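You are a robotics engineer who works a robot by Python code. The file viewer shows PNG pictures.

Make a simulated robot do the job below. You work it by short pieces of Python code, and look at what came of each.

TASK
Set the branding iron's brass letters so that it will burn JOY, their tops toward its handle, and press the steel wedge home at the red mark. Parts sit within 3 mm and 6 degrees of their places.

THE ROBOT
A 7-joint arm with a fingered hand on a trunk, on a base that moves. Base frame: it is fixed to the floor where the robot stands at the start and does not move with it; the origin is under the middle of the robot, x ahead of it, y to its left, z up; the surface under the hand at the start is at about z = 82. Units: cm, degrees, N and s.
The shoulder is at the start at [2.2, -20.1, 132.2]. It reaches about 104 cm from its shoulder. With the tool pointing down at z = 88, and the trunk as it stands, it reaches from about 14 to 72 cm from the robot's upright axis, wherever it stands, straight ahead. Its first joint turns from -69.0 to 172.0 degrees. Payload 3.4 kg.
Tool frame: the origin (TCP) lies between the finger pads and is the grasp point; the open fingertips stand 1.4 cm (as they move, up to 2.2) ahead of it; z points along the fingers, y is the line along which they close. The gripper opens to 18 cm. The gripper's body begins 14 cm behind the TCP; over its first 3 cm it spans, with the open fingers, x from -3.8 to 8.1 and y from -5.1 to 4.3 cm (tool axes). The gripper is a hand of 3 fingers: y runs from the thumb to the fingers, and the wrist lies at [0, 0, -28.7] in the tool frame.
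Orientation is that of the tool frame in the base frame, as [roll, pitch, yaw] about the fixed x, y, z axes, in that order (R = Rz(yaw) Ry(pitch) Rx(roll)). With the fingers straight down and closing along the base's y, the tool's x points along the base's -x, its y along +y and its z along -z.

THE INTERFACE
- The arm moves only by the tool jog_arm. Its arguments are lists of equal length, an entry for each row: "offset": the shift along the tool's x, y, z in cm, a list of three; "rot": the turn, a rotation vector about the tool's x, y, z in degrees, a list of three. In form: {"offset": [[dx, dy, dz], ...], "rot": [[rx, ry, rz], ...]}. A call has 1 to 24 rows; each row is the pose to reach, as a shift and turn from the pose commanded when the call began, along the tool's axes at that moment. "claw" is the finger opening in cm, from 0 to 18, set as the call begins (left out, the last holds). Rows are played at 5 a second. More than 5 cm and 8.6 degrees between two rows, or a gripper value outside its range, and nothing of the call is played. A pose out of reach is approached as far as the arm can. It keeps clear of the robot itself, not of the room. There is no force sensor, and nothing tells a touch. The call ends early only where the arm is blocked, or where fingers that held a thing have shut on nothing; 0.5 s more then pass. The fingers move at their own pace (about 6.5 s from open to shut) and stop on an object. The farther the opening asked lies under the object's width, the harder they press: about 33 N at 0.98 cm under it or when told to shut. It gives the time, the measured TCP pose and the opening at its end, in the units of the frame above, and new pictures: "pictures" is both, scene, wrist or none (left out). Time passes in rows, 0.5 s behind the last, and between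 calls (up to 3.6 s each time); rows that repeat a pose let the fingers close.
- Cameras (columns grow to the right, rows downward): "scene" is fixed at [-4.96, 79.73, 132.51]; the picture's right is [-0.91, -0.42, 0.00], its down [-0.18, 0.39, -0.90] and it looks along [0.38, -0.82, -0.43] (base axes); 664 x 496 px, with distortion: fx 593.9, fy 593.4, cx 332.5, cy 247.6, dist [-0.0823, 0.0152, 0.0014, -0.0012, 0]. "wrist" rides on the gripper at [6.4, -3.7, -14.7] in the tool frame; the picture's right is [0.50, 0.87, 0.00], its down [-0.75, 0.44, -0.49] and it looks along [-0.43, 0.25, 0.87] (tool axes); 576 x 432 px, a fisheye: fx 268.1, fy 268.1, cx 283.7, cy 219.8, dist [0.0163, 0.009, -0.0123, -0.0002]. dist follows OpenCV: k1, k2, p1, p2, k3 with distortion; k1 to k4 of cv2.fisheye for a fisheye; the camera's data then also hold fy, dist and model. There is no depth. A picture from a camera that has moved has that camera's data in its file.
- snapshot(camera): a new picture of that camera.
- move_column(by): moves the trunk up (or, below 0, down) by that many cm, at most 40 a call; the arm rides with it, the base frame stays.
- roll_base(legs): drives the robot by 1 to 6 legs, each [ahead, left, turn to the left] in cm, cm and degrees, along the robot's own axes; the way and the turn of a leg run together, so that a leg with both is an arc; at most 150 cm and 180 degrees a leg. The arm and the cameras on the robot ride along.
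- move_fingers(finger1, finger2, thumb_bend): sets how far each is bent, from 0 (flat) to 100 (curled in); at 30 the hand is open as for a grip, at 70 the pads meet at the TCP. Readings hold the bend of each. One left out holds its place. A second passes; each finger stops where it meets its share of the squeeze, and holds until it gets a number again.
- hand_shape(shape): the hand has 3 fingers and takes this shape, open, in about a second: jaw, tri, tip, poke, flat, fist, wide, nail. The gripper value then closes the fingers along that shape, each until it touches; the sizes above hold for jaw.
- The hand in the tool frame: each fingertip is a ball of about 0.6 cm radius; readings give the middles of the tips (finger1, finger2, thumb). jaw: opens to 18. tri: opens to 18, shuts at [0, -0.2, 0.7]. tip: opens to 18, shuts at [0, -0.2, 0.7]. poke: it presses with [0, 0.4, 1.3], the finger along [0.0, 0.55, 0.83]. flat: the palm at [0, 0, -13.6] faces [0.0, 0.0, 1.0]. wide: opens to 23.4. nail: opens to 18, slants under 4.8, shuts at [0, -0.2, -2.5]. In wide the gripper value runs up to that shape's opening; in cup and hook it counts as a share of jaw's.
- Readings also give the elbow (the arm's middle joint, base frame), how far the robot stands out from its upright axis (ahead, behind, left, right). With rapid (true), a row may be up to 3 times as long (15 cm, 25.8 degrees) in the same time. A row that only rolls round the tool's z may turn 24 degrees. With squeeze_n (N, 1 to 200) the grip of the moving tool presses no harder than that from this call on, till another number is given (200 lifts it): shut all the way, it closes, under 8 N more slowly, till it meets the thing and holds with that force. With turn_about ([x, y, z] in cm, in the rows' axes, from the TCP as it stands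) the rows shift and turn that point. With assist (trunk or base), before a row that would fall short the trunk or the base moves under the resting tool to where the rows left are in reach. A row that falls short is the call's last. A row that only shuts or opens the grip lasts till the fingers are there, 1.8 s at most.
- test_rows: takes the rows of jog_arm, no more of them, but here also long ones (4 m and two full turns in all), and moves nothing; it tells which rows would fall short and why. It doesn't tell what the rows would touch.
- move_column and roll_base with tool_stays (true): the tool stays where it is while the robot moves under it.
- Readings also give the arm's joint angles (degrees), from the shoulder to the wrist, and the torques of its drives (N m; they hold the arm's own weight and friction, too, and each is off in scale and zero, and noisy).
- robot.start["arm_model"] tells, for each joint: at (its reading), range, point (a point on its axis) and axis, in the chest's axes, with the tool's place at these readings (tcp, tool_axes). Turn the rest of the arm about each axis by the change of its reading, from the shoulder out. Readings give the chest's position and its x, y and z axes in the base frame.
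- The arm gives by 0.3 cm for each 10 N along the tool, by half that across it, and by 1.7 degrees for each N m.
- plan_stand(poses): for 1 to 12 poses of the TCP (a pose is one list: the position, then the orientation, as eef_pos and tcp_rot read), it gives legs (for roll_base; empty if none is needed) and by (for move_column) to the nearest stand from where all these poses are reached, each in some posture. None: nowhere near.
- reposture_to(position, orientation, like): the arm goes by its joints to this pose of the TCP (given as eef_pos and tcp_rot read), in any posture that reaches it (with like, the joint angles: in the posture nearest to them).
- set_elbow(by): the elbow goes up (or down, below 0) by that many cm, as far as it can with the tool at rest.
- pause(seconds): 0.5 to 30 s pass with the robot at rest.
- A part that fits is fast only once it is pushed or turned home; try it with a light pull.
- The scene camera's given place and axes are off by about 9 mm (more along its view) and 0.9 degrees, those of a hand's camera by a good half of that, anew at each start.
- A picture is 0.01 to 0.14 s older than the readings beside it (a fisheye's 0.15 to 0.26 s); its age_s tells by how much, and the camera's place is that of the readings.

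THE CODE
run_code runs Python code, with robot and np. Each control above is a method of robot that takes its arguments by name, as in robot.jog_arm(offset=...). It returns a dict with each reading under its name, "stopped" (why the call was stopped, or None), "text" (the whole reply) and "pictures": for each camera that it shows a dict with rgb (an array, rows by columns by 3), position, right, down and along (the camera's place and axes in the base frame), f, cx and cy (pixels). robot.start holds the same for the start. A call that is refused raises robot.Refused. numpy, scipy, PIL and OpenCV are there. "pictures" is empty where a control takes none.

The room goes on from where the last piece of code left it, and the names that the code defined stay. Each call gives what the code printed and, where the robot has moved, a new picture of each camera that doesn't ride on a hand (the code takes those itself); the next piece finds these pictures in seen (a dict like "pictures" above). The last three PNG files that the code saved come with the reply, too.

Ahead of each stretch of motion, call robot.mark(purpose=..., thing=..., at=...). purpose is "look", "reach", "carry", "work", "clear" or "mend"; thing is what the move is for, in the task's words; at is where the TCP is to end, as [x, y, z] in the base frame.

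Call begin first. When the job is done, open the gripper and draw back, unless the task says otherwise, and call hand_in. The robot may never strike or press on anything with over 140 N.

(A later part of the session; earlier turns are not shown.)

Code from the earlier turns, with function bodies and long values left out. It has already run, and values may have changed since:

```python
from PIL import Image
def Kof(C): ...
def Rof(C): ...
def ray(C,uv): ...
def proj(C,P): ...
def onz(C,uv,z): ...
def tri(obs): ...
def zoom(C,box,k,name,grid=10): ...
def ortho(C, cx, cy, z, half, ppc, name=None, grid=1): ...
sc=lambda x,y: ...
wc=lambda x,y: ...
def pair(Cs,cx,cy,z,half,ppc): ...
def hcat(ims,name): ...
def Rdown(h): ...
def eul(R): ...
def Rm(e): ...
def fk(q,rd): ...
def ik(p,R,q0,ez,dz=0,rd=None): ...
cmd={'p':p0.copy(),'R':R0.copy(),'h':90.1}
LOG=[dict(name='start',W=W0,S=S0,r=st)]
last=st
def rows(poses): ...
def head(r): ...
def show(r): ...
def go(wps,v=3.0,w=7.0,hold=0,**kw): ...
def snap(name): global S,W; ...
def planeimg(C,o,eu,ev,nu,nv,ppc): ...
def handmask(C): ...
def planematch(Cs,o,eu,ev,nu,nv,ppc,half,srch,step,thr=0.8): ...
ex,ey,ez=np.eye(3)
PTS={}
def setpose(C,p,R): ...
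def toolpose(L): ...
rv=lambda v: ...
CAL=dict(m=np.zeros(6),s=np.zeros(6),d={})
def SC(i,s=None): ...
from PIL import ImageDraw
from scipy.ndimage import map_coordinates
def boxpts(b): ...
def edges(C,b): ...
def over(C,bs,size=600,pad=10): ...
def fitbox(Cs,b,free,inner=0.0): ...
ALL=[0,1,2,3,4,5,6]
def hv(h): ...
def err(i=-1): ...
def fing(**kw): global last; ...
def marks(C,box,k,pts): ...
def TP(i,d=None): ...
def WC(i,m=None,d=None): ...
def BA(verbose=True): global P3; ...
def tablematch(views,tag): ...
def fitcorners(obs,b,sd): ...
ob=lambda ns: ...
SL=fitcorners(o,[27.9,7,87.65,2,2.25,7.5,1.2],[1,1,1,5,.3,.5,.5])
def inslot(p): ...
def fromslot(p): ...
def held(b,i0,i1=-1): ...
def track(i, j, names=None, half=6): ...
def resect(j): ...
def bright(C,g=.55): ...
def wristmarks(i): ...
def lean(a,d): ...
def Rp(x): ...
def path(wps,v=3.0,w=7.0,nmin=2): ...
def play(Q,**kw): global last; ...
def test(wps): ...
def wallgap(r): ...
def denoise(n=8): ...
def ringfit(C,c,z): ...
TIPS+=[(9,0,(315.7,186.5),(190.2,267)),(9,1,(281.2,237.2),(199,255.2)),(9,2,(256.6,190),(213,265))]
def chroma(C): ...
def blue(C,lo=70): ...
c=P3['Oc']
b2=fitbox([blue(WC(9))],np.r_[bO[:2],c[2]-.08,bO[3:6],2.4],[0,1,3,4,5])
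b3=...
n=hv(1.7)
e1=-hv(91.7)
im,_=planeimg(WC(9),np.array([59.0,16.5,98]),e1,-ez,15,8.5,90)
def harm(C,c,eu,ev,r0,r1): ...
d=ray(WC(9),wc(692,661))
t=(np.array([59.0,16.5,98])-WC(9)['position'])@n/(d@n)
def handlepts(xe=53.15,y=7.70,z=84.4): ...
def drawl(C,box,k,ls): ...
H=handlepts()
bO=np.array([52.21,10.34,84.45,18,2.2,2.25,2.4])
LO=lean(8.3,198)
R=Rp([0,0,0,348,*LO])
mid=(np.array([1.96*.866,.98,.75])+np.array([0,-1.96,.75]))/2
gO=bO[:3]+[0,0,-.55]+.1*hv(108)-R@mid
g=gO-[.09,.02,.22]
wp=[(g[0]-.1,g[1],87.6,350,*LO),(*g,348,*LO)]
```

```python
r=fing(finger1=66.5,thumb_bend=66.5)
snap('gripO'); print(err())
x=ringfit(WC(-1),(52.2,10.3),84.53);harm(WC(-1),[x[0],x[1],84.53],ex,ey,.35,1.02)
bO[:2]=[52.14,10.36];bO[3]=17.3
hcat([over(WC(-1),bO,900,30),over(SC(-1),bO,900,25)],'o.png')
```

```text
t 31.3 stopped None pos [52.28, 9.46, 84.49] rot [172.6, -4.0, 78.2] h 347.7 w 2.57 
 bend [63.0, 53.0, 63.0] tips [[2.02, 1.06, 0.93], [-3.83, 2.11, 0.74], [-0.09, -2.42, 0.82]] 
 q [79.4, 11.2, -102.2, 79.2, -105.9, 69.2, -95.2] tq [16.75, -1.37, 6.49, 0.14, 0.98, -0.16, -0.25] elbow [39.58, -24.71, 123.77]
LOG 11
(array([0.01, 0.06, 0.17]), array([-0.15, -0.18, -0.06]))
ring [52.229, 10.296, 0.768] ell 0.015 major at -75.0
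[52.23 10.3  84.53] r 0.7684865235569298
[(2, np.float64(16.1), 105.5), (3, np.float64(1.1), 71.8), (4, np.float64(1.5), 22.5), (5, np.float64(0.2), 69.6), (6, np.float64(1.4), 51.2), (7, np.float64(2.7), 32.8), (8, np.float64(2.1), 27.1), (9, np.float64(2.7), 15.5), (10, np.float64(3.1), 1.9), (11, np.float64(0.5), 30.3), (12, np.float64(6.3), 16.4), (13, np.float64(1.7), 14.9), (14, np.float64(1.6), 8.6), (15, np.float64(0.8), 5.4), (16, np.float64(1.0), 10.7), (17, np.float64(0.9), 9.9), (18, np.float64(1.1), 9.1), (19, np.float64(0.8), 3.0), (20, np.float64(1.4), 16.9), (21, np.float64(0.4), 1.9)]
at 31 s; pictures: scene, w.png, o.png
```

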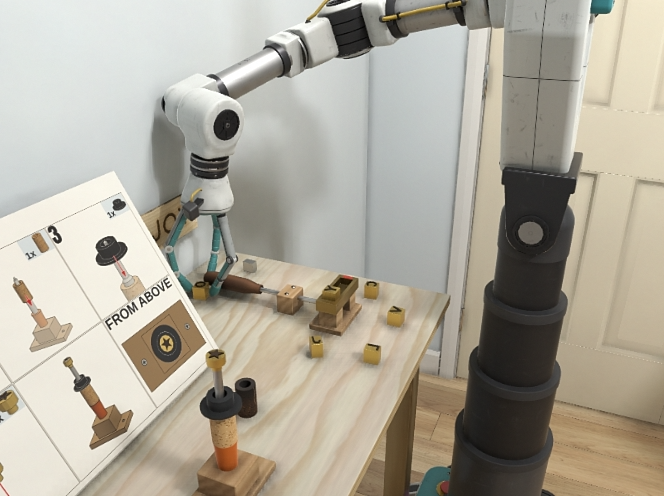

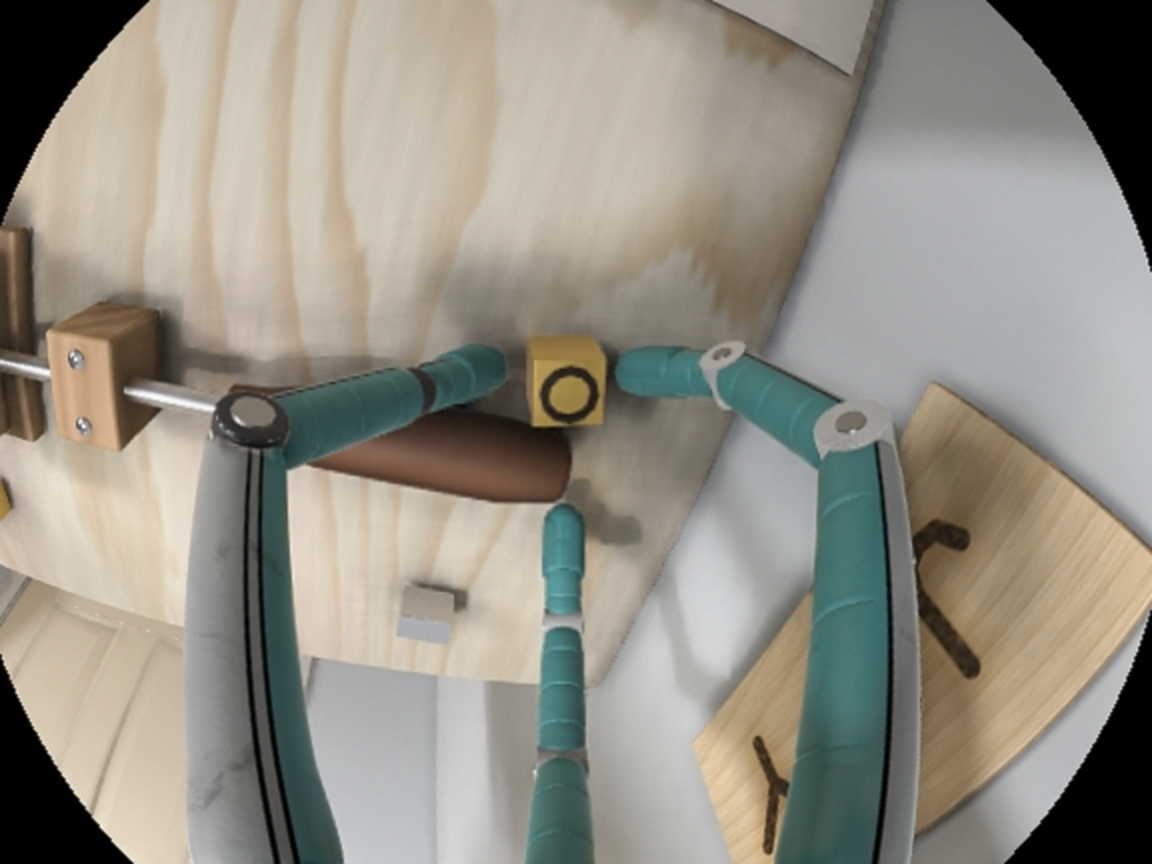

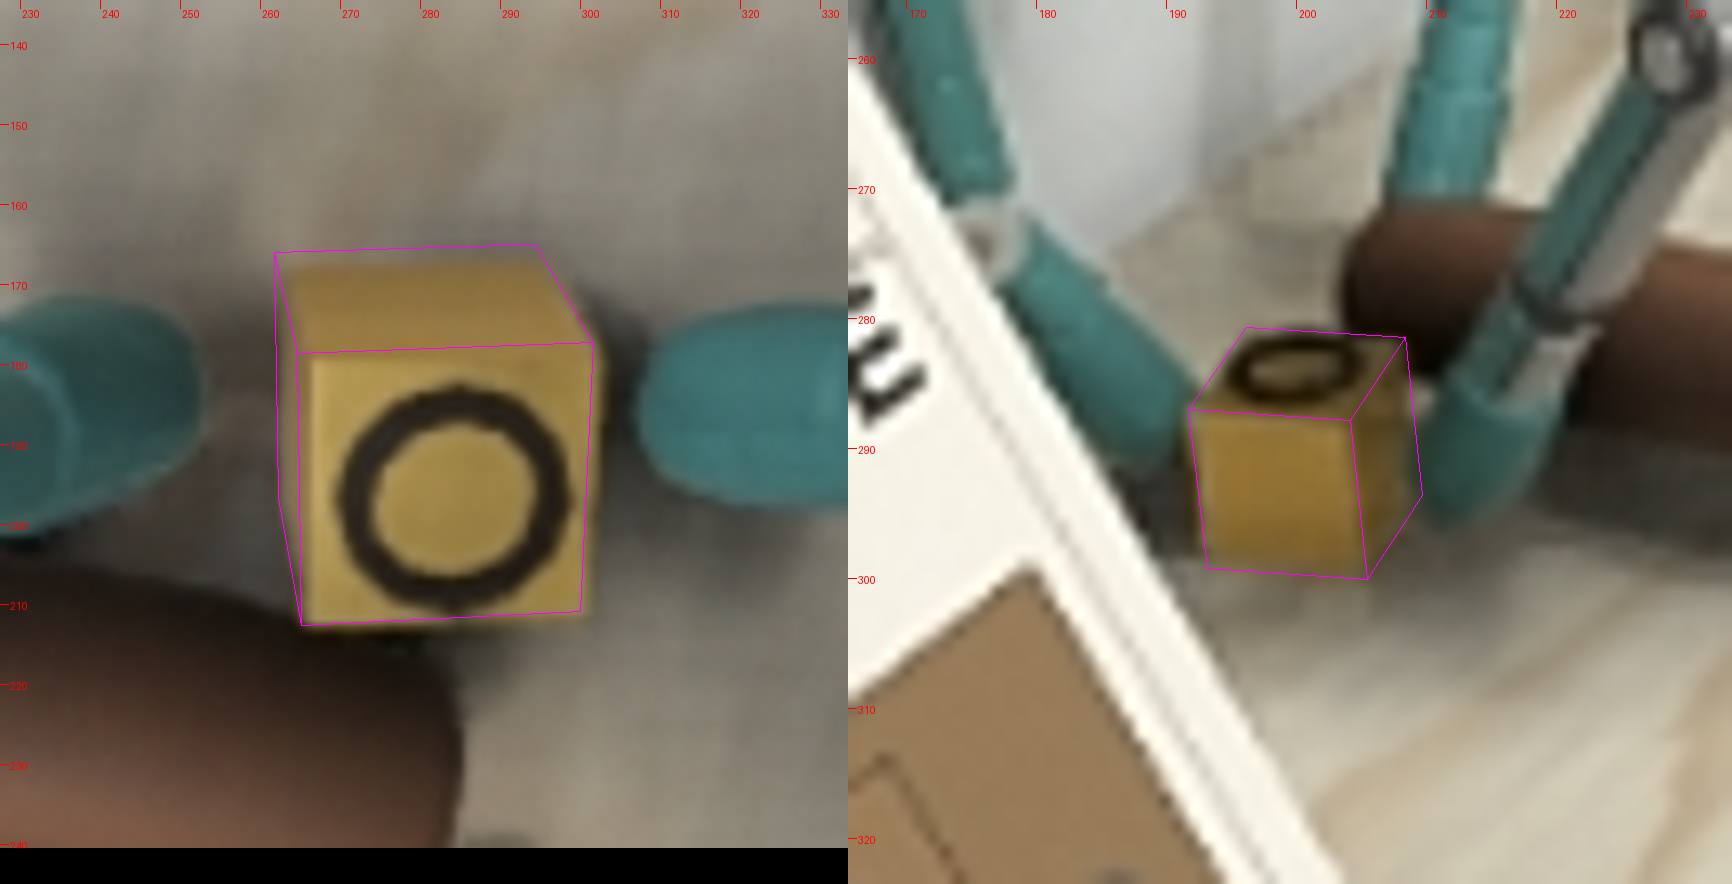

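```python
def wait(s=.5):
    global last
    last=r=robot.pause(seconds=s); show(r); return r
r=wait(.6)
snap('gripO2'); print(err())
x=ringfit(WC(-1),(52.2,10.3),84.53);harm(WC(-1),[x[0],x[1],84.53],ex,ey,.35,1.02)
bO[:2]=[52.23,10.30]
hcat([over(WC(-1),bO,900,30),over(SC(-1),bO,900,25)],'o.png')
```

```text
t 31.9 stopped None pos [52.25, 9.51, 84.52] rot [172.6, -4.1, 78.2] h 347.7 w 1.73 
 bend [64.0, 53.0, 66.0] tips [[1.59, 0.98, 0.79], [-3.83, 2.11, 0.74], [0.0, -1.79, 0.87]] 
 q [79.4, 11.2, -102.2, 79.3, -105.8, 69.2, -95.2] tq [16.56, -0.07, 6.3, 0.42, 0.74, 0.11, -0.27] elbow [39.89, -24.47, 124.25]
LOG 12
(array([-0.02,  0.11,  0.2 ]), array([-0.09, -0.18, -0.05]))
ring [52.146, 10.261, 0.771] ell 0.011 major at -83.0
[52.15 10.26 84.53] r 0.7711211544302157
[(2, np.float64(11.6), 97.6), (3, np.float64(1.2), 4.3), (4, np.float64(1.0), 81.1), (5, np.float64(1.1), 24.5), (6, np.float64(2.7), 52.7), (7, np.float64(0.6), 18.1), (8, np.float64(0.5), 38.5), (9, np.float64(0.5), 3.9), (10, np.float64(0.4), 21.8), (11, np.float64(1.9), 25.0), (12, np.float64(6.2), 15.0), (13, np.float64(2.1), 22.5), (14, np.float64(1.2), 7.4), (15, np.float64(1.4), 9.4), (16, np.float64(0.7), 21.7), (17, np.float64(0.8), 20.7), (18, np.float64(1.1), 13.6), (19, np.float64(1.3), 8.8), (20, np.float64(1.4), 17.1), (21, np.float64(0.7), 3.7)]
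at 32 s; pictures: scene, w.png, o.png
```

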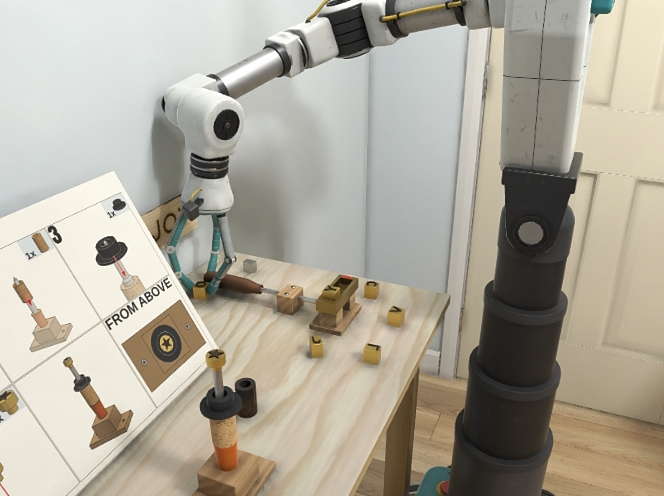

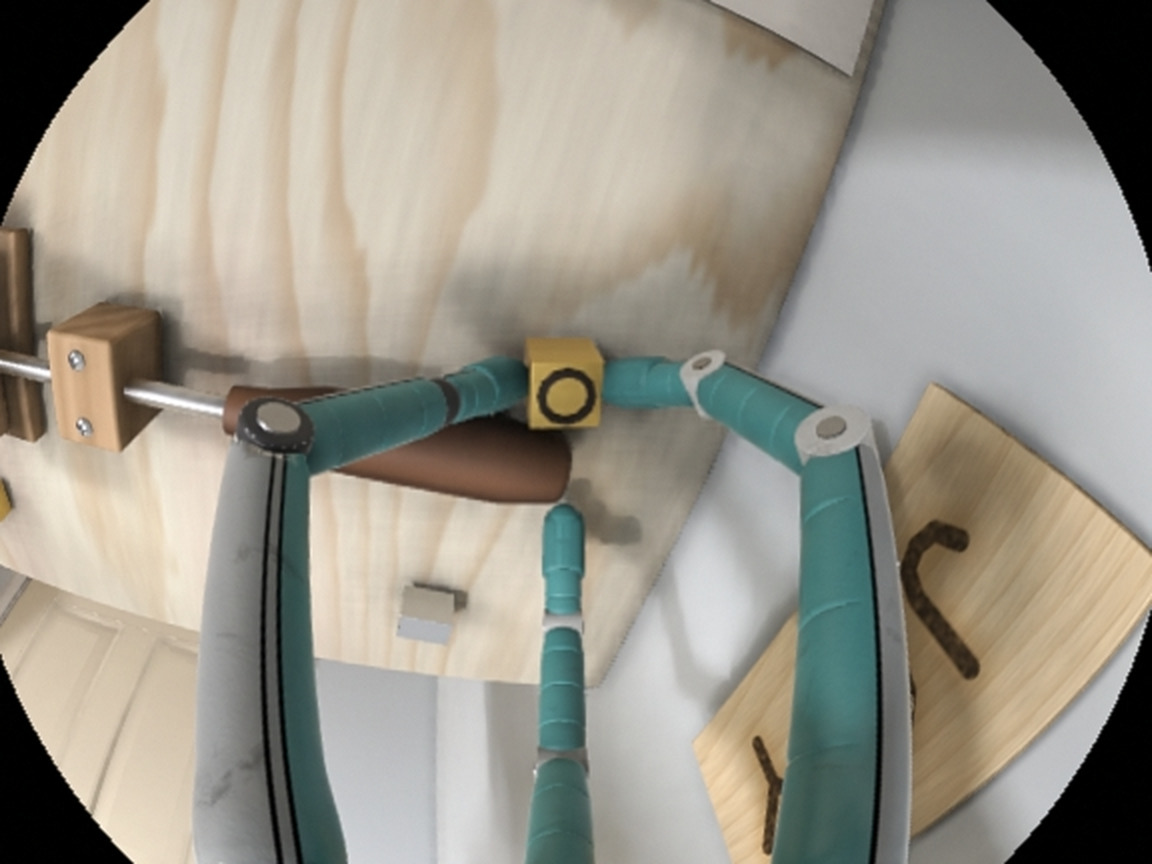

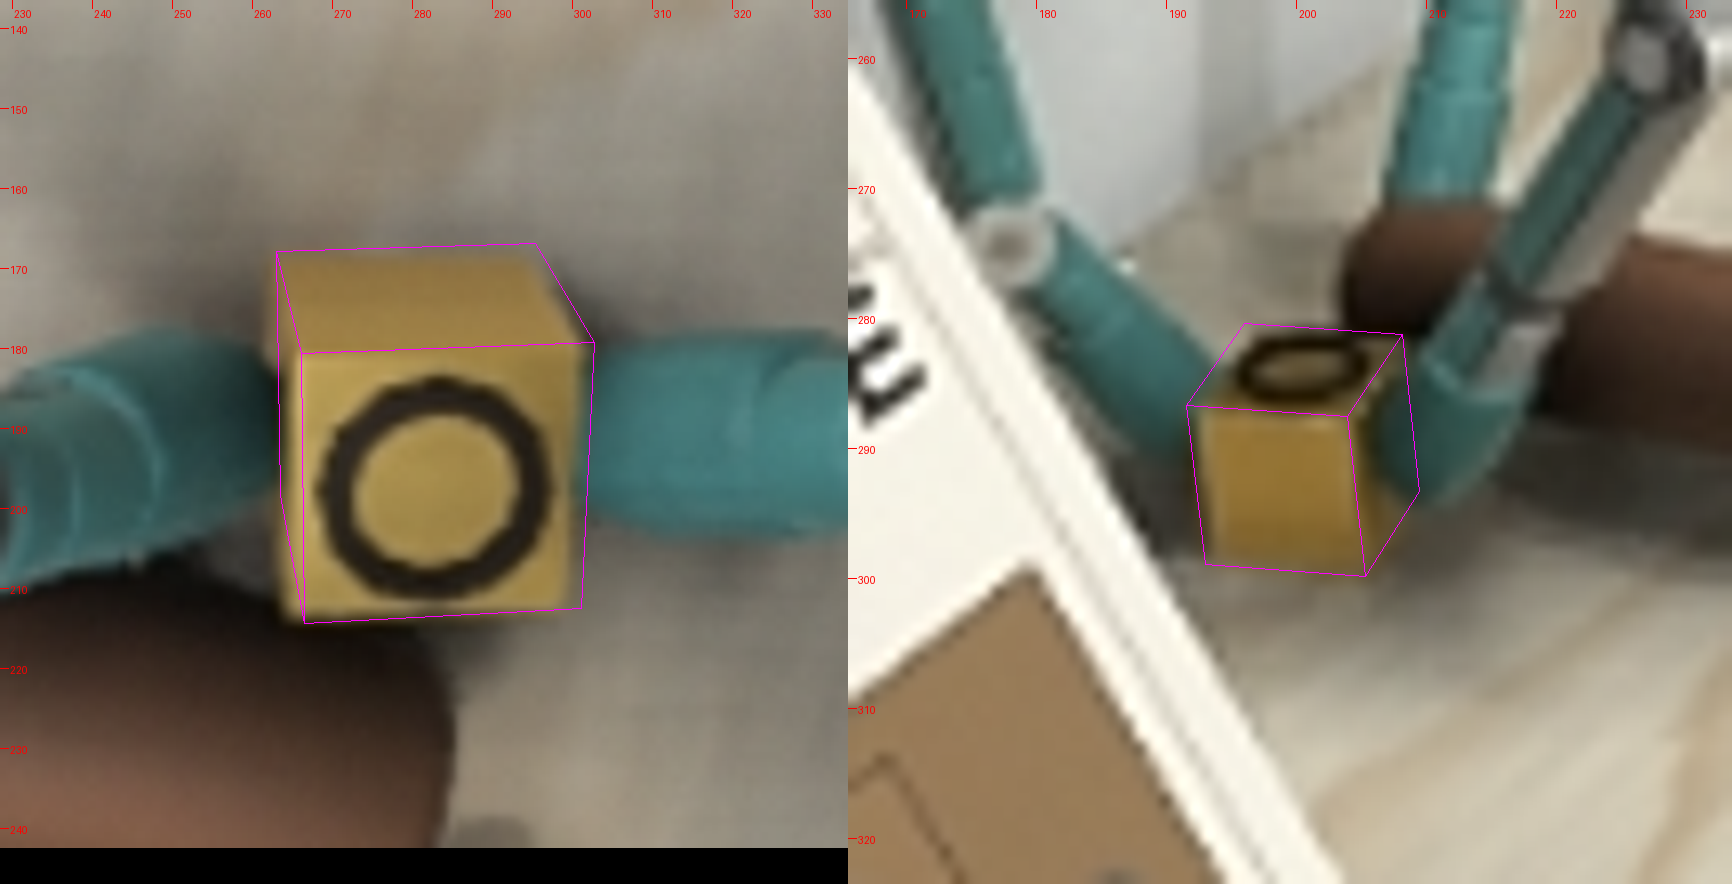

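```python
bO=np.array([52.14,10.27,84.47,16.3,2.18,2.25,2.4])
p,R=TP(12);dh=1.65-bO[3]
def tcpfor(top): return np.array(top)+rv([0,0,dh])@(p-bO[:3])
hO=348+dh;LS=lean(8.3,198+dh)
gs=tcpfor(fromslot([0,0,2.4+.55]))-[.04,.1,.2];print(gs,hO)
robot.mark(purpose='carry',thing='brass letter O',at=[float(x) for x in tcpfor(fromslot([0,.65,1.45])).round(1)])
c=cmd['p'].copy()
r=go([(c[0]-.15,c[1]+.35,c[2]+.7,348,*LO),(c[0]-.4,c[1]+.5,c[2]+2,348,*LO)],v=.7)
T=np.array(r['fingertips']);print(np.linalg.norm(T[0]-T[2]))
snap('Olift');x=ringfit(WC(-1),held(bO,12)[:2],held(bO,12)[2]+.08);print(held(bO,12))
if np.linalg.norm(T[0]-T[2])>2.9 and np.linalg.norm(x[:2]-held(bO,12)[:2])<.3:
    r=go([(50.5,9.8,90.5,347,*LO),(40,8,93.5,340,*lean(8.3,190)),(gs[0]+.8,gs[1],92.8,hO,*LS),(*gs,hO,*LS)],v=2.2,hold=1)
    snap('Oover');print(err())
b=held(bO,12)
hcat([over(WC(-1),[b,SL],900),over(SC(-1),[b,SL],900)],'o.png')
```

```text
[27.82  6.21 90.55] 333.35
t 33.5 stopped None pos [51.9, 9.93, 86.53] rot [172.6, -4.0, 78.2] h 347.7 w 1.57 
 bend [64.0, 53.0, 66.0] tips [[1.64, 1.03, 0.93], [-3.83, 2.11, 0.74], [0.05, -1.61, 0.85]] 
 q [80.9, 11.1, -101.5, 80.8, -105.0, 70.8, -94.2] tq [17.16, -1.35, 7.07, 0.28, 1.15, -0.02, -0.25] elbow [39.94, -24.11, 125.22]
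3.0828720375649716
LOG 13
ring [51.973, 10.637, 0.761] ell 0.009 major at -88.0
[51.83 10.65 86.43 16.32  2.18  2.25  2.4 ]
t 37.1 stopped None pos [27.97, 6.21, 90.7] rot [172.8, -3.9, 63.5] h 333.0 w 1.57 
 bend [64.0, 53.0, 66.0] tips [[1.64, 1.03, 0.93], [-3.83, 2.11, 0.74], [0.05, -1.61, 0.85]] 
 q [82.8, 11.1, -103.8, 121.9, -112.4, 84.3, -39.5] tq [12.26, -0.45, 5.83, 1.19, 0.86, -0.11, -0.26] elbow [40.31, -24.63, 126.19]
LOG 14
(array([0.1 , 0.01, 0.27]), array([-0.17,  0.11, -0.11]))
at 37 s; pictures: scene, w.png, o.png
```

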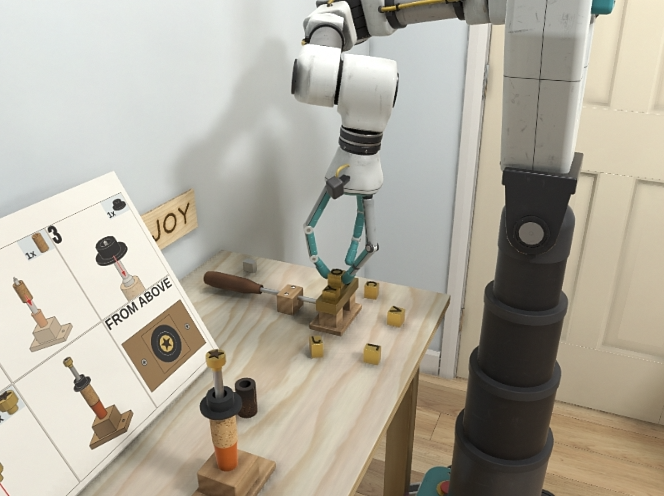

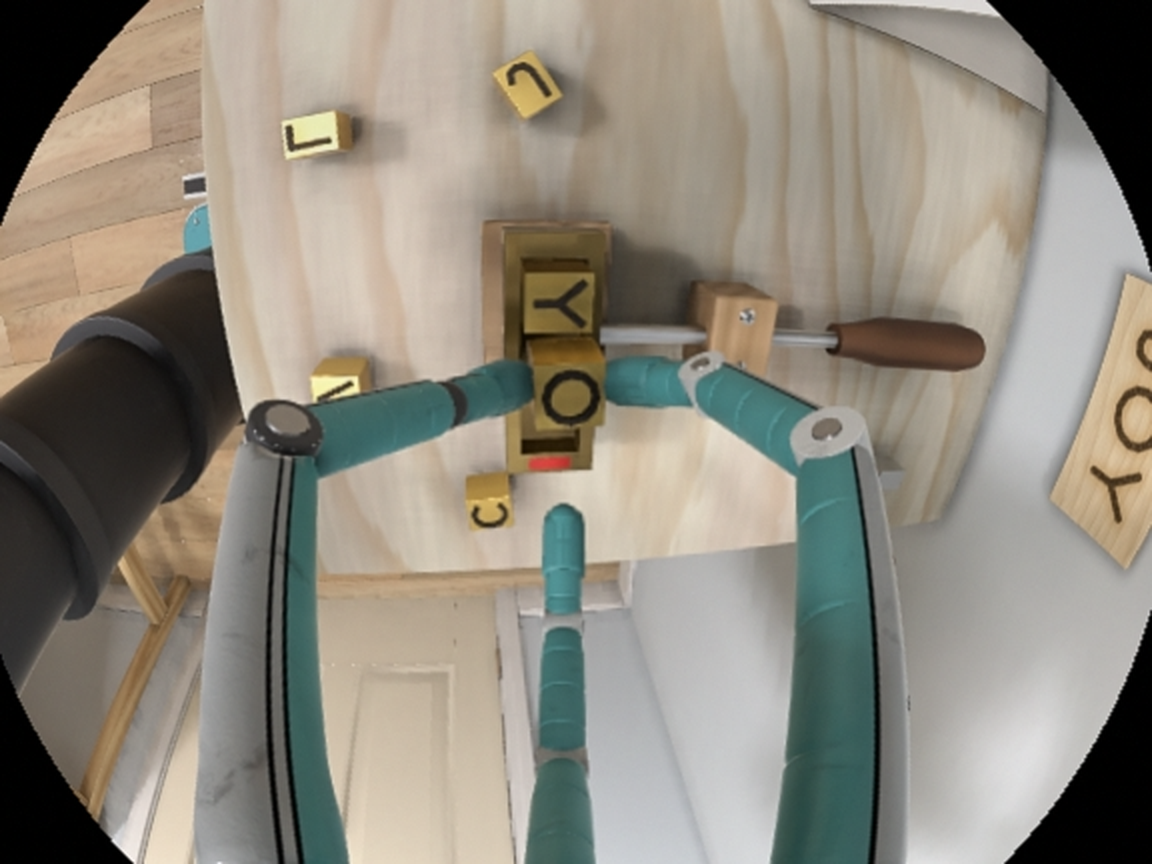

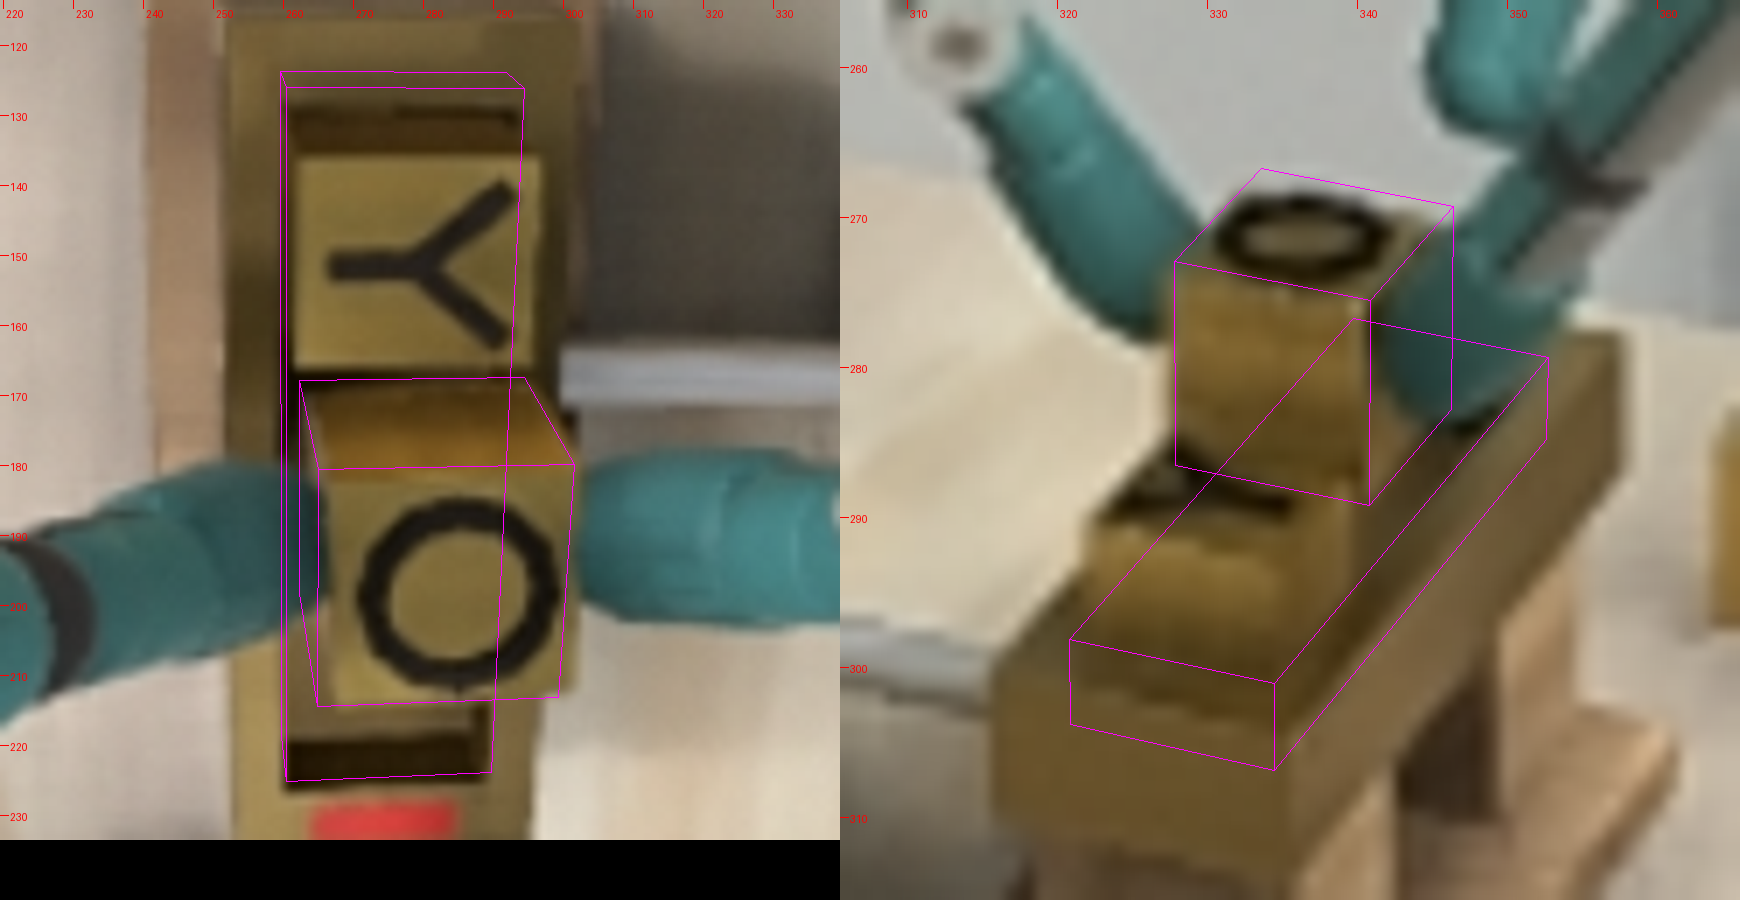

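```python
snap('Oover2');denoise(6);print(LOG[-1]['W']['position'],LOG[-2]['W']['position'])
hcat([zoom(bright(LOG[-1]['W'],.7),(240,105,315,180),12,None),zoom(bright(LOG[-1]['W'],.7),(240,165,315,240),12,None)],'w.png')
hcat([zoom(bright(LOG[-1]['S'],.7),(310,260,365,315),17,None),zoom(LOG[-1]['W'],(235,15,295,70),12,None)],'s.png')
track(5,15)
```

```text
LOG 15
[ 25.36  13.47 105.49] [ 25.36  13.47 105.49]
hi1 [-0.05 -0.13] 0.99; Jtop [-0.06 -0.17] 0.91; Jhook [-0.01 -0.21] 0.93;
at 37 s; pictures: w.png, s.png
```

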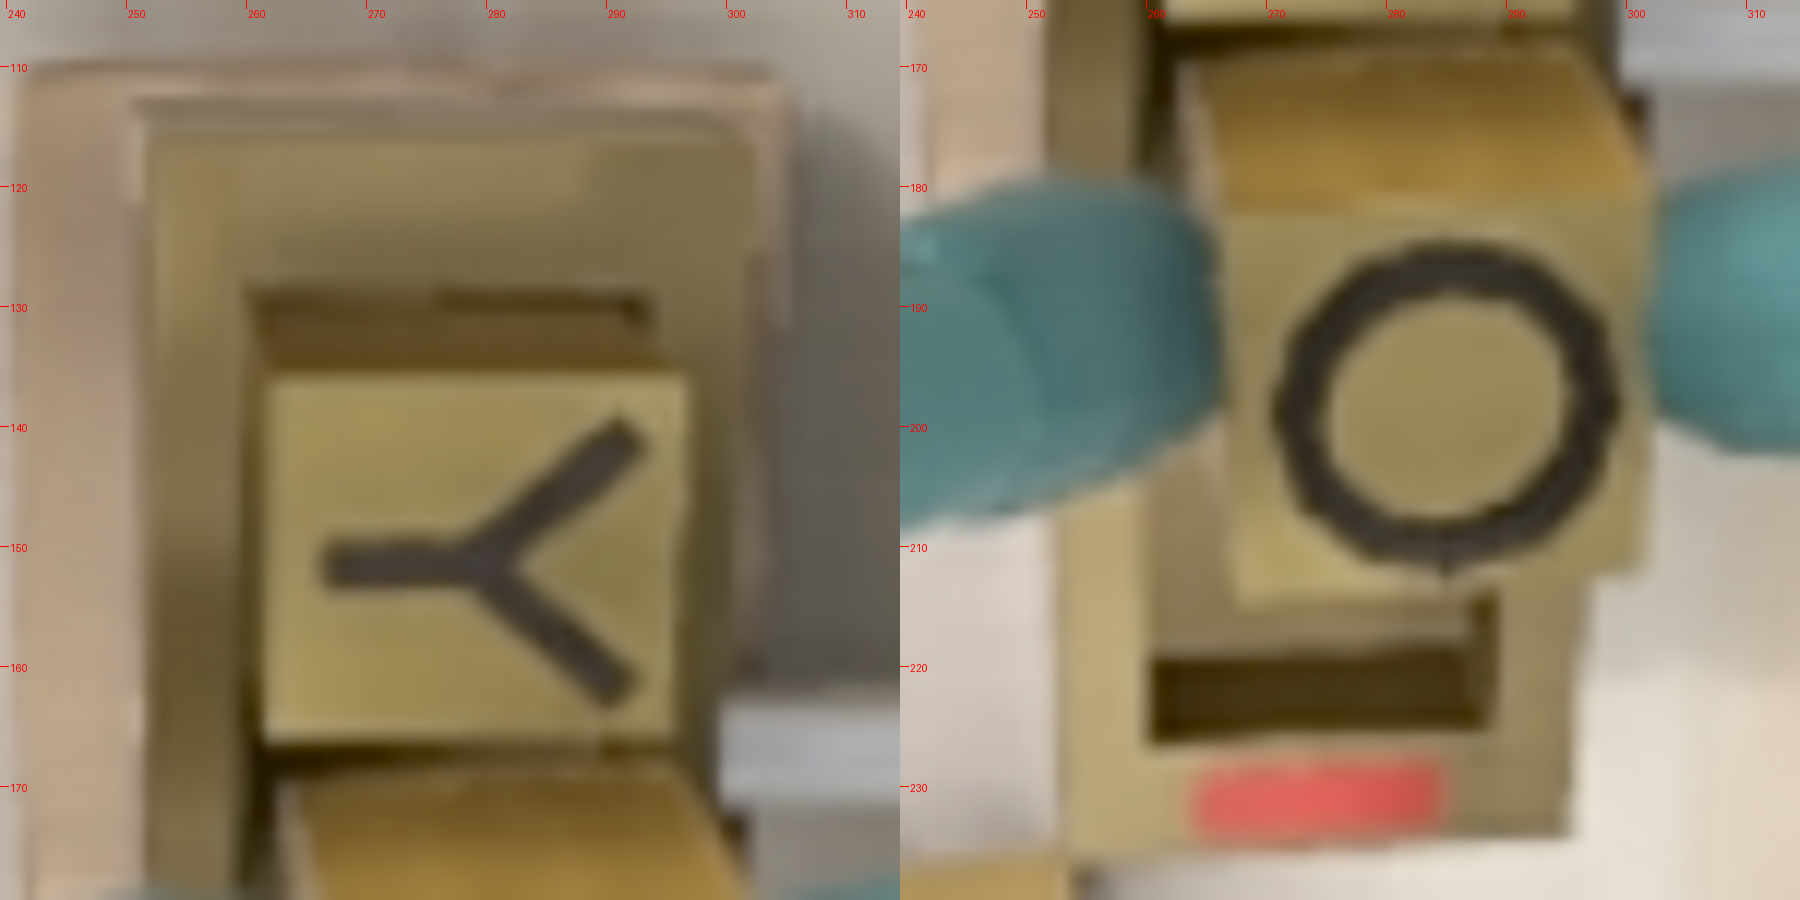

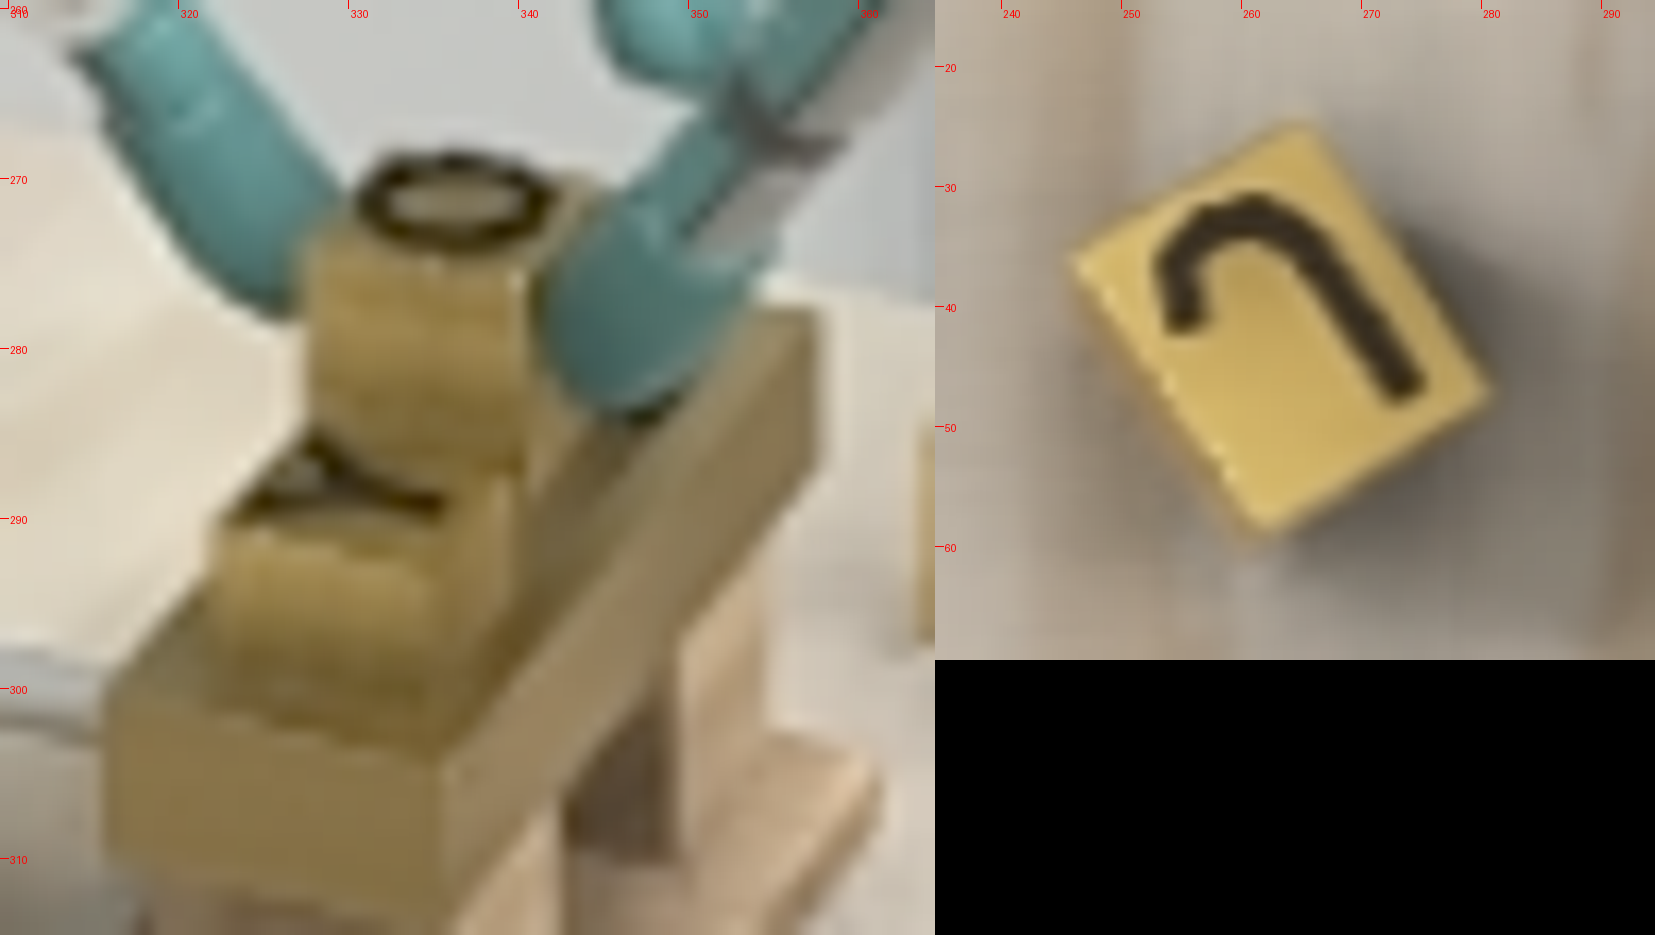

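```python
for n,uv in {'hi0':(288.7,225.3),'hi1':(260,226.6),'hi2':(293.7,128.6),'hi3':(259.7,128.5),'hc0':(295.5,234.2),'hc1':(253,236.2),'hc2':(302.3,115.7),'hc3':(251.2,115.5),'red':(274.4,231.1),'Jtop':(273,46.3),'Jhook':(255.3,40.7)}.items(): PTS[n][15]=uv
for n in PTS:
    for k in (6,7,8): PTS[n].pop(k,None)
PTS['Ysj']={15:(279.7,151.5),8:(287.6,209.2),'S':(330.3,288.2)}
track(5,8)
BA(False);print(CAL['d'][15],TP(15)[0],cmd['p']);print({n:P3[n] for n in P3 if n[0] in 'hJ' or n=='Ysj'})
ob=lambda ns:[((SC(0) if k=='S' else WC(k)),{i:PTS[n][k] for i,n in enumerate(ns) if k in PTS[n]}) for k in ('S',0,1,5,15)]
SL=fitcorners(ob(['hi2','hi3','hi1','hi0']),[27.9,7,87.65,2,2.25,7.5,1.2],[1,1,1,5,.3,.5,.5]);print(SL)
HO=fitcorners(ob(['hc2','hc3','hc1','hc0']),[27.9,7,87.65,2,3.4,9.2,1.6],[1,1,1,5,.3,.5,.5]);print(HO)
SL[2]=HO[2]=(SL[2]+HO[2])/2;SL[3]=HO[3]=(SL[3]+HO[3])/2
sY=fitcorners([(WC(15),{0:(296.8,135.6),1:(261.6,135.7),2:(261.4,166.3),3:(295.6,165.7)})],[27.85,9.4,P3['Ysj'][2]-.08,1.6,2.18,1.92,2.4],[1,1,.02,5,.2,.2,.1]);print(sY)
sO=fitcorners([(WC(15),{0:(302.9,181.4),1:(266.3,182),2:(267.3,215),3:(301.5,212.3),4:(295.7,168.3),5:(263,169.7)}),(SC(15),{0:(327,273.3),1:(340.3,275.7),5:(340.6,289.2)})],np.r_[held(bO,12,15),0,0],[1,1,.1,5,.1,.1,.05,3,3]);print(sO)
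print(np.array([inslot(p) for p in boxpts(sY)])[:4]);print(np.array([inslot(p) for p in boxpts(sO)]))
print([inslot(onz(WC(15),PTS[n][15],SL[2])) for n in ['hi2','hi3','hi1','hi0']])
harm(WC(15),sO[:3]+[0,0,.08],ex,ey,.35,1.0)
hcat([over(bright(WC(15)),[sO,sY,SL],900,4),over(bright(SC(15)),[sO,sY,SL],900)],'o.png')
```

```text
hc1 [0.04 0.04] 0.93; hi1 [ 0.01 -0.03] 0.99; red [-0.01 -0.05] 0.98; Jtop [ 0.02 -0.03] 0.98; Jhook [ 0.01 -0.04] 0.99; scr1 [ 0.   -0.04] 0.88; scr2 [ 0.02 -0.05] 0.88; 
mount [ 0.17  0.05  0.    0.27  0.2  -0.33] sd [0.03 0.03 0.04 0.09 0.1  0.11] scene [-0.86  1.49  0.91 -0.21 -0.14  0.04] rms 0.42 0.08 tips 0.82
[ 0.02  0.03  0.02  0.01 -0.02  0.   -0.05  0.17 -0.04] [27.93  6.25 90.84] [27.82  6.21 90.55]
{'hc0': array([29.79,  2.38, 87.57]), 'hc1': array([26.38,  2.33, 87.65]), 'hc2': array([29.5 , 11.61, 87.58]), 'hc3': array([26.09, 11.51, 87.68]), 'hi0': array([29.18,  3.22, 87.55]), 'hi1': array([26.93,  3.21, 87.66]), 'hi2': array([28.96, 10.75, 87.64]), 'hi3': array([26.69, 10.66, 87.69]), 'Jtop': array([27.59, 16.56, 84.6 ]), 'Jhook': array([26.25, 16.9 , 84.61]), 'Ysj': array([27.91,  9.47, 89.02])}
 res [-0.4  0.2 -0.2  0.4  0.7 -0.   0.2 -0.4 -0.   0.2  0.1  0.2 -0.1  0.1
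  0.5  0.1  0.1 -0.3 -0.1 -0.   0.2  0.   0.4  0.1  0.5  0.4  0.3 -0.
  0.3 -0.  -0.1 -0.2 -0.  -0.2 -0.  -0.   0.3 -0. ]
[27.94  6.96 87.63  1.75  2.27  7.48  1.2 ]
 res [-0.3  0.2 -0.1  0.3 -0.1  0.3  0.1 -0.1  0.8 -0.  -0.2 -0.1 -0.6 -0.1
  0.4 -0.3 -0.1  0.2 -0.1  0.3  0.4  0.2  0.1  0.2 -0.1  0.2  0.2 -0.2
  0.2  0.4 -0.2  0.1 -0.1  0.2  0.1  0.2]
[27.94  6.96 87.63  1.76  3.41  9.21  1.6 ]
 res [ 0.1  0.  -0.1  0.   0.1 -0.  -0.1 -0. ]
[27.88  9.46 88.94  1.97  2.21  2.    2.4 ]
 res [ 0.  -0.6  0.   0.4 -0.3 -0.2  0.1  0.4 -0.2  0.1  0.1 -0.  -0.1 -0.2
 -0.1 -0.1 -0.4  0. ]
[28.15  6.94 90.63  3.13  2.21  2.17  2.4   0.02  0.34]
[[ 1.12  3.5   1.32]
 [-1.09  3.49  1.32]
 [-1.09  1.5   1.32]
 [ 1.12  1.51  1.32]]
[[ 1.29  1.08  3.  ]
 [-0.91  1.03  3.01]
 [-0.86 -1.13  3.01]
 [ 1.34 -1.08  3.  ]
 [ 1.28  1.08  0.6 ]
 [-0.93  1.03  0.62]
 [-0.88 -1.13  0.61]
 [ 1.33 -1.08  0.6 ]]
[array([1.14, 3.73, 0.  ]), array([-1.13,  3.73,  0.  ]), array([-1.13, -3.74,  0.  ]), array([ 1.11, -3.74,  0.  ])]
[28.17  6.95 90.71] r 0.7618757877437063
[(2, np.float64(4.2), 69.2), (3, np.float64(0.7), 7.9), (4, np.float64(2.9), 42.4), (5, np.float64(1.4), 36.8), (6, np.float64(1.7), 9.4), (7, np.float64(0.9), 6.9), (8, np.float64(0.7), 44.3), (9, np.float64(0.8), 39.4), (10, np.float64(1.8), 31.4), (11, np.float64(1.8), 21.2), (12, np.float64(8.2), 4.5), (13, np.float64(1.9), 2.2), (14, np.float64(0.5), 3.1), (15, np.float64(1.3), 8.3), (16, np.float64(0.7), 22.2), (17, np.float64(0.9), 14.4), (18, np.float64(0.1), 7.1), (19, np.float64(0.9), 4.1), (20, np.float64(0.8), 15.2), (21, np.float64(2.4), 14.3)]
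at 37 s; pictures: o.png
```

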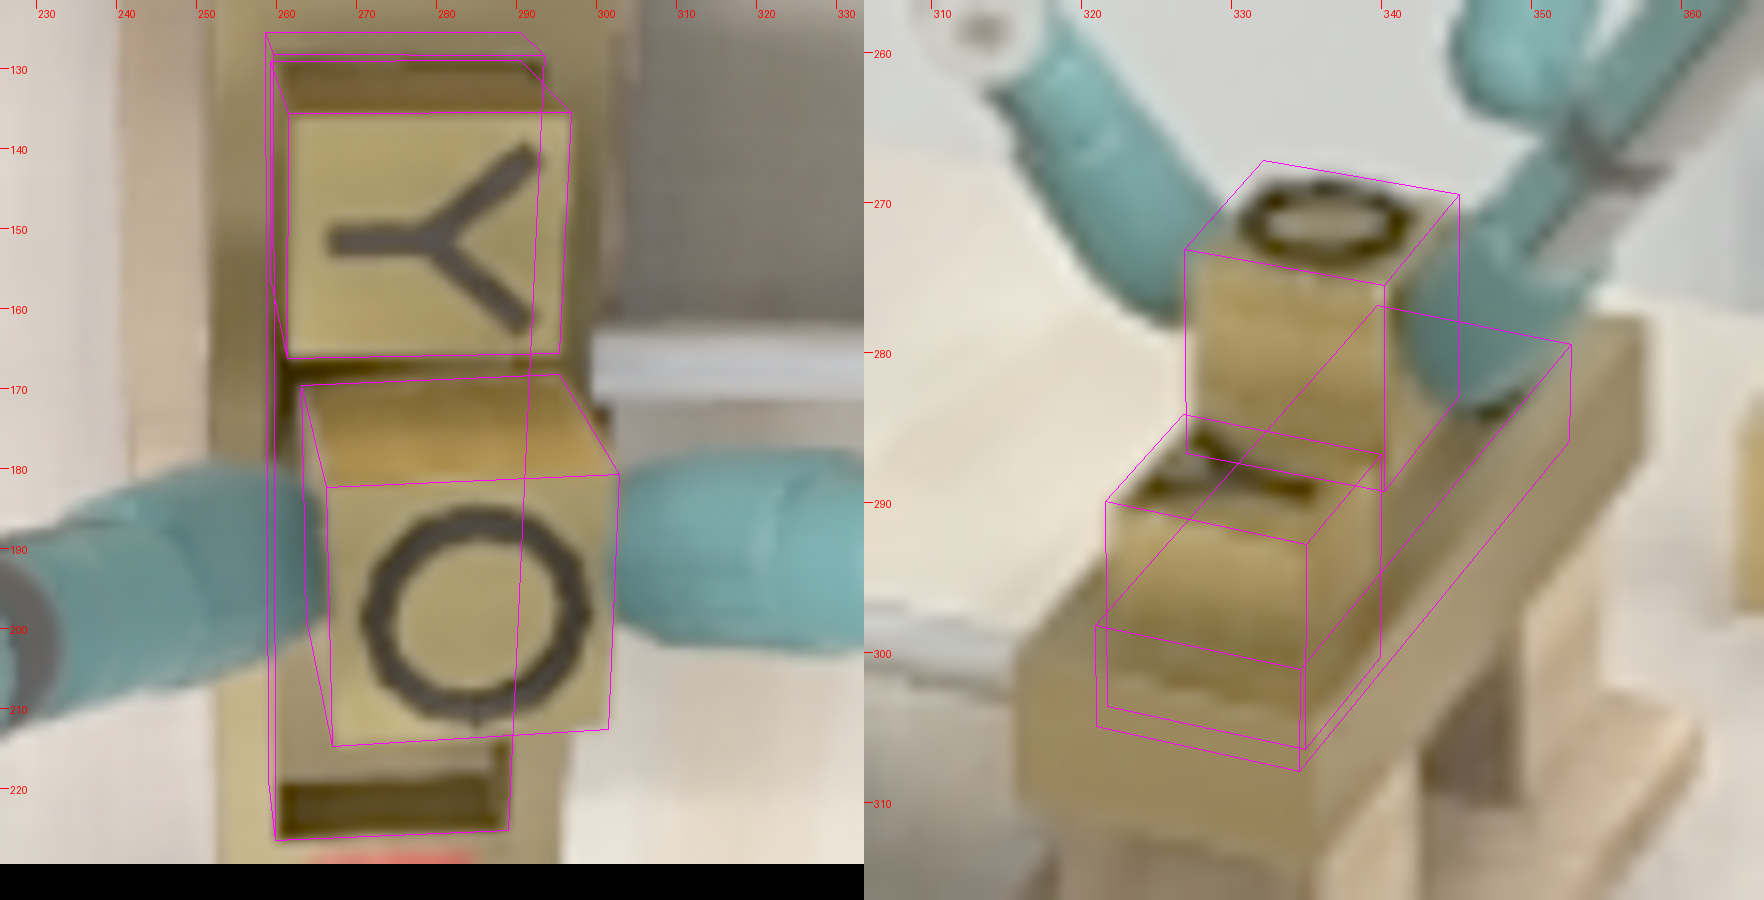

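```python
def nudge(dx=0,dy=0,dz=0,dh=0,v=.25,hold=0,dt=(0,0),**kw):
    d=rv([0,0,SL[3]])@[dx,dy,dz];t=(rv([0,0,dh])@np.r_[cmd['t'],0])[:2]+dt
    return go([(*(cmd['p']+d),cmd['h']+dh,*t)],v=v,hold=hold,**kw)
r=nudge(-.21,0,-.4,-1.8,hold=2)
snap('Orim');denoise(4);i=len(LOG)-1
track(15,i,['hi0','hi1','hi2','hi3','hc0','hc1','hc2','hc3','red','Jtop','Jhook','Ysj']);resect(i)
b=held(sO,15,i);print(TP(i)[0],cmd['p']);print(np.array([inslot(p) for p in boxpts(b)])[4:])
hcat([over(bright(WC(i)),[b,sY,SL],900,4),over(bright(SC(i)),[b,sY,SL],900)],'o.png')
zoom(bright(LOG[-1]['W'],.7),(240,150,315,240),12,'s.png')
```

```text
t 37.9 stopped None pos [27.77, 6.33, 90.23] rot [172.7, -4.3, 61.7] h 331.1 w 1.57 
 bend [64.0, 53.0, 66.0] tips [[1.64, 1.03, 0.93], [-3.83, 2.11, 0.74], [0.05, -1.61, 0.85]] 
 q [82.1, 10.9, -104.0, 121.9, -113.4, 84.6, -37.2] tq [12.17, -1.53, 6.38, 1.05, 0.9, 0.1, -0.2] elbow [40.16, -24.35, 125.9]
LOG 16
hi0 [-0.07 -0.  ] 0.98; hi1 [-0.06  0.03] 0.99; hi2 [-0.07  0.02] 0.91; hc0 [-0.07  0.  ] 0.99; hc1 [-0.07  0.04] 0.95; hc2 [-0.05  0.05] 0.97; hc3 [-0.02  0.07] 0.87; red [-0.23 -0.  ] 0.98; Jtop [-0.03  0.06] 0.98; Jhook [-0.03  0.05] 0.98; Ysj [-0.04  0.04] 0.98; 
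d 16 [ 0.03 -0.03 -0.02  0.   -0.01  0.05 -0.07  0.02 -0.14] 11
[27.77  6.34 90.29] [27.61  6.21 90.15]
[[ 1.17  1.14  0.05]
 [-1.03  1.15  0.07]
 [-1.05 -1.01  0.06]
 [ 1.16 -1.03  0.05]]
at 38 s; pictures: scene, w.png, o.png, s.png
```

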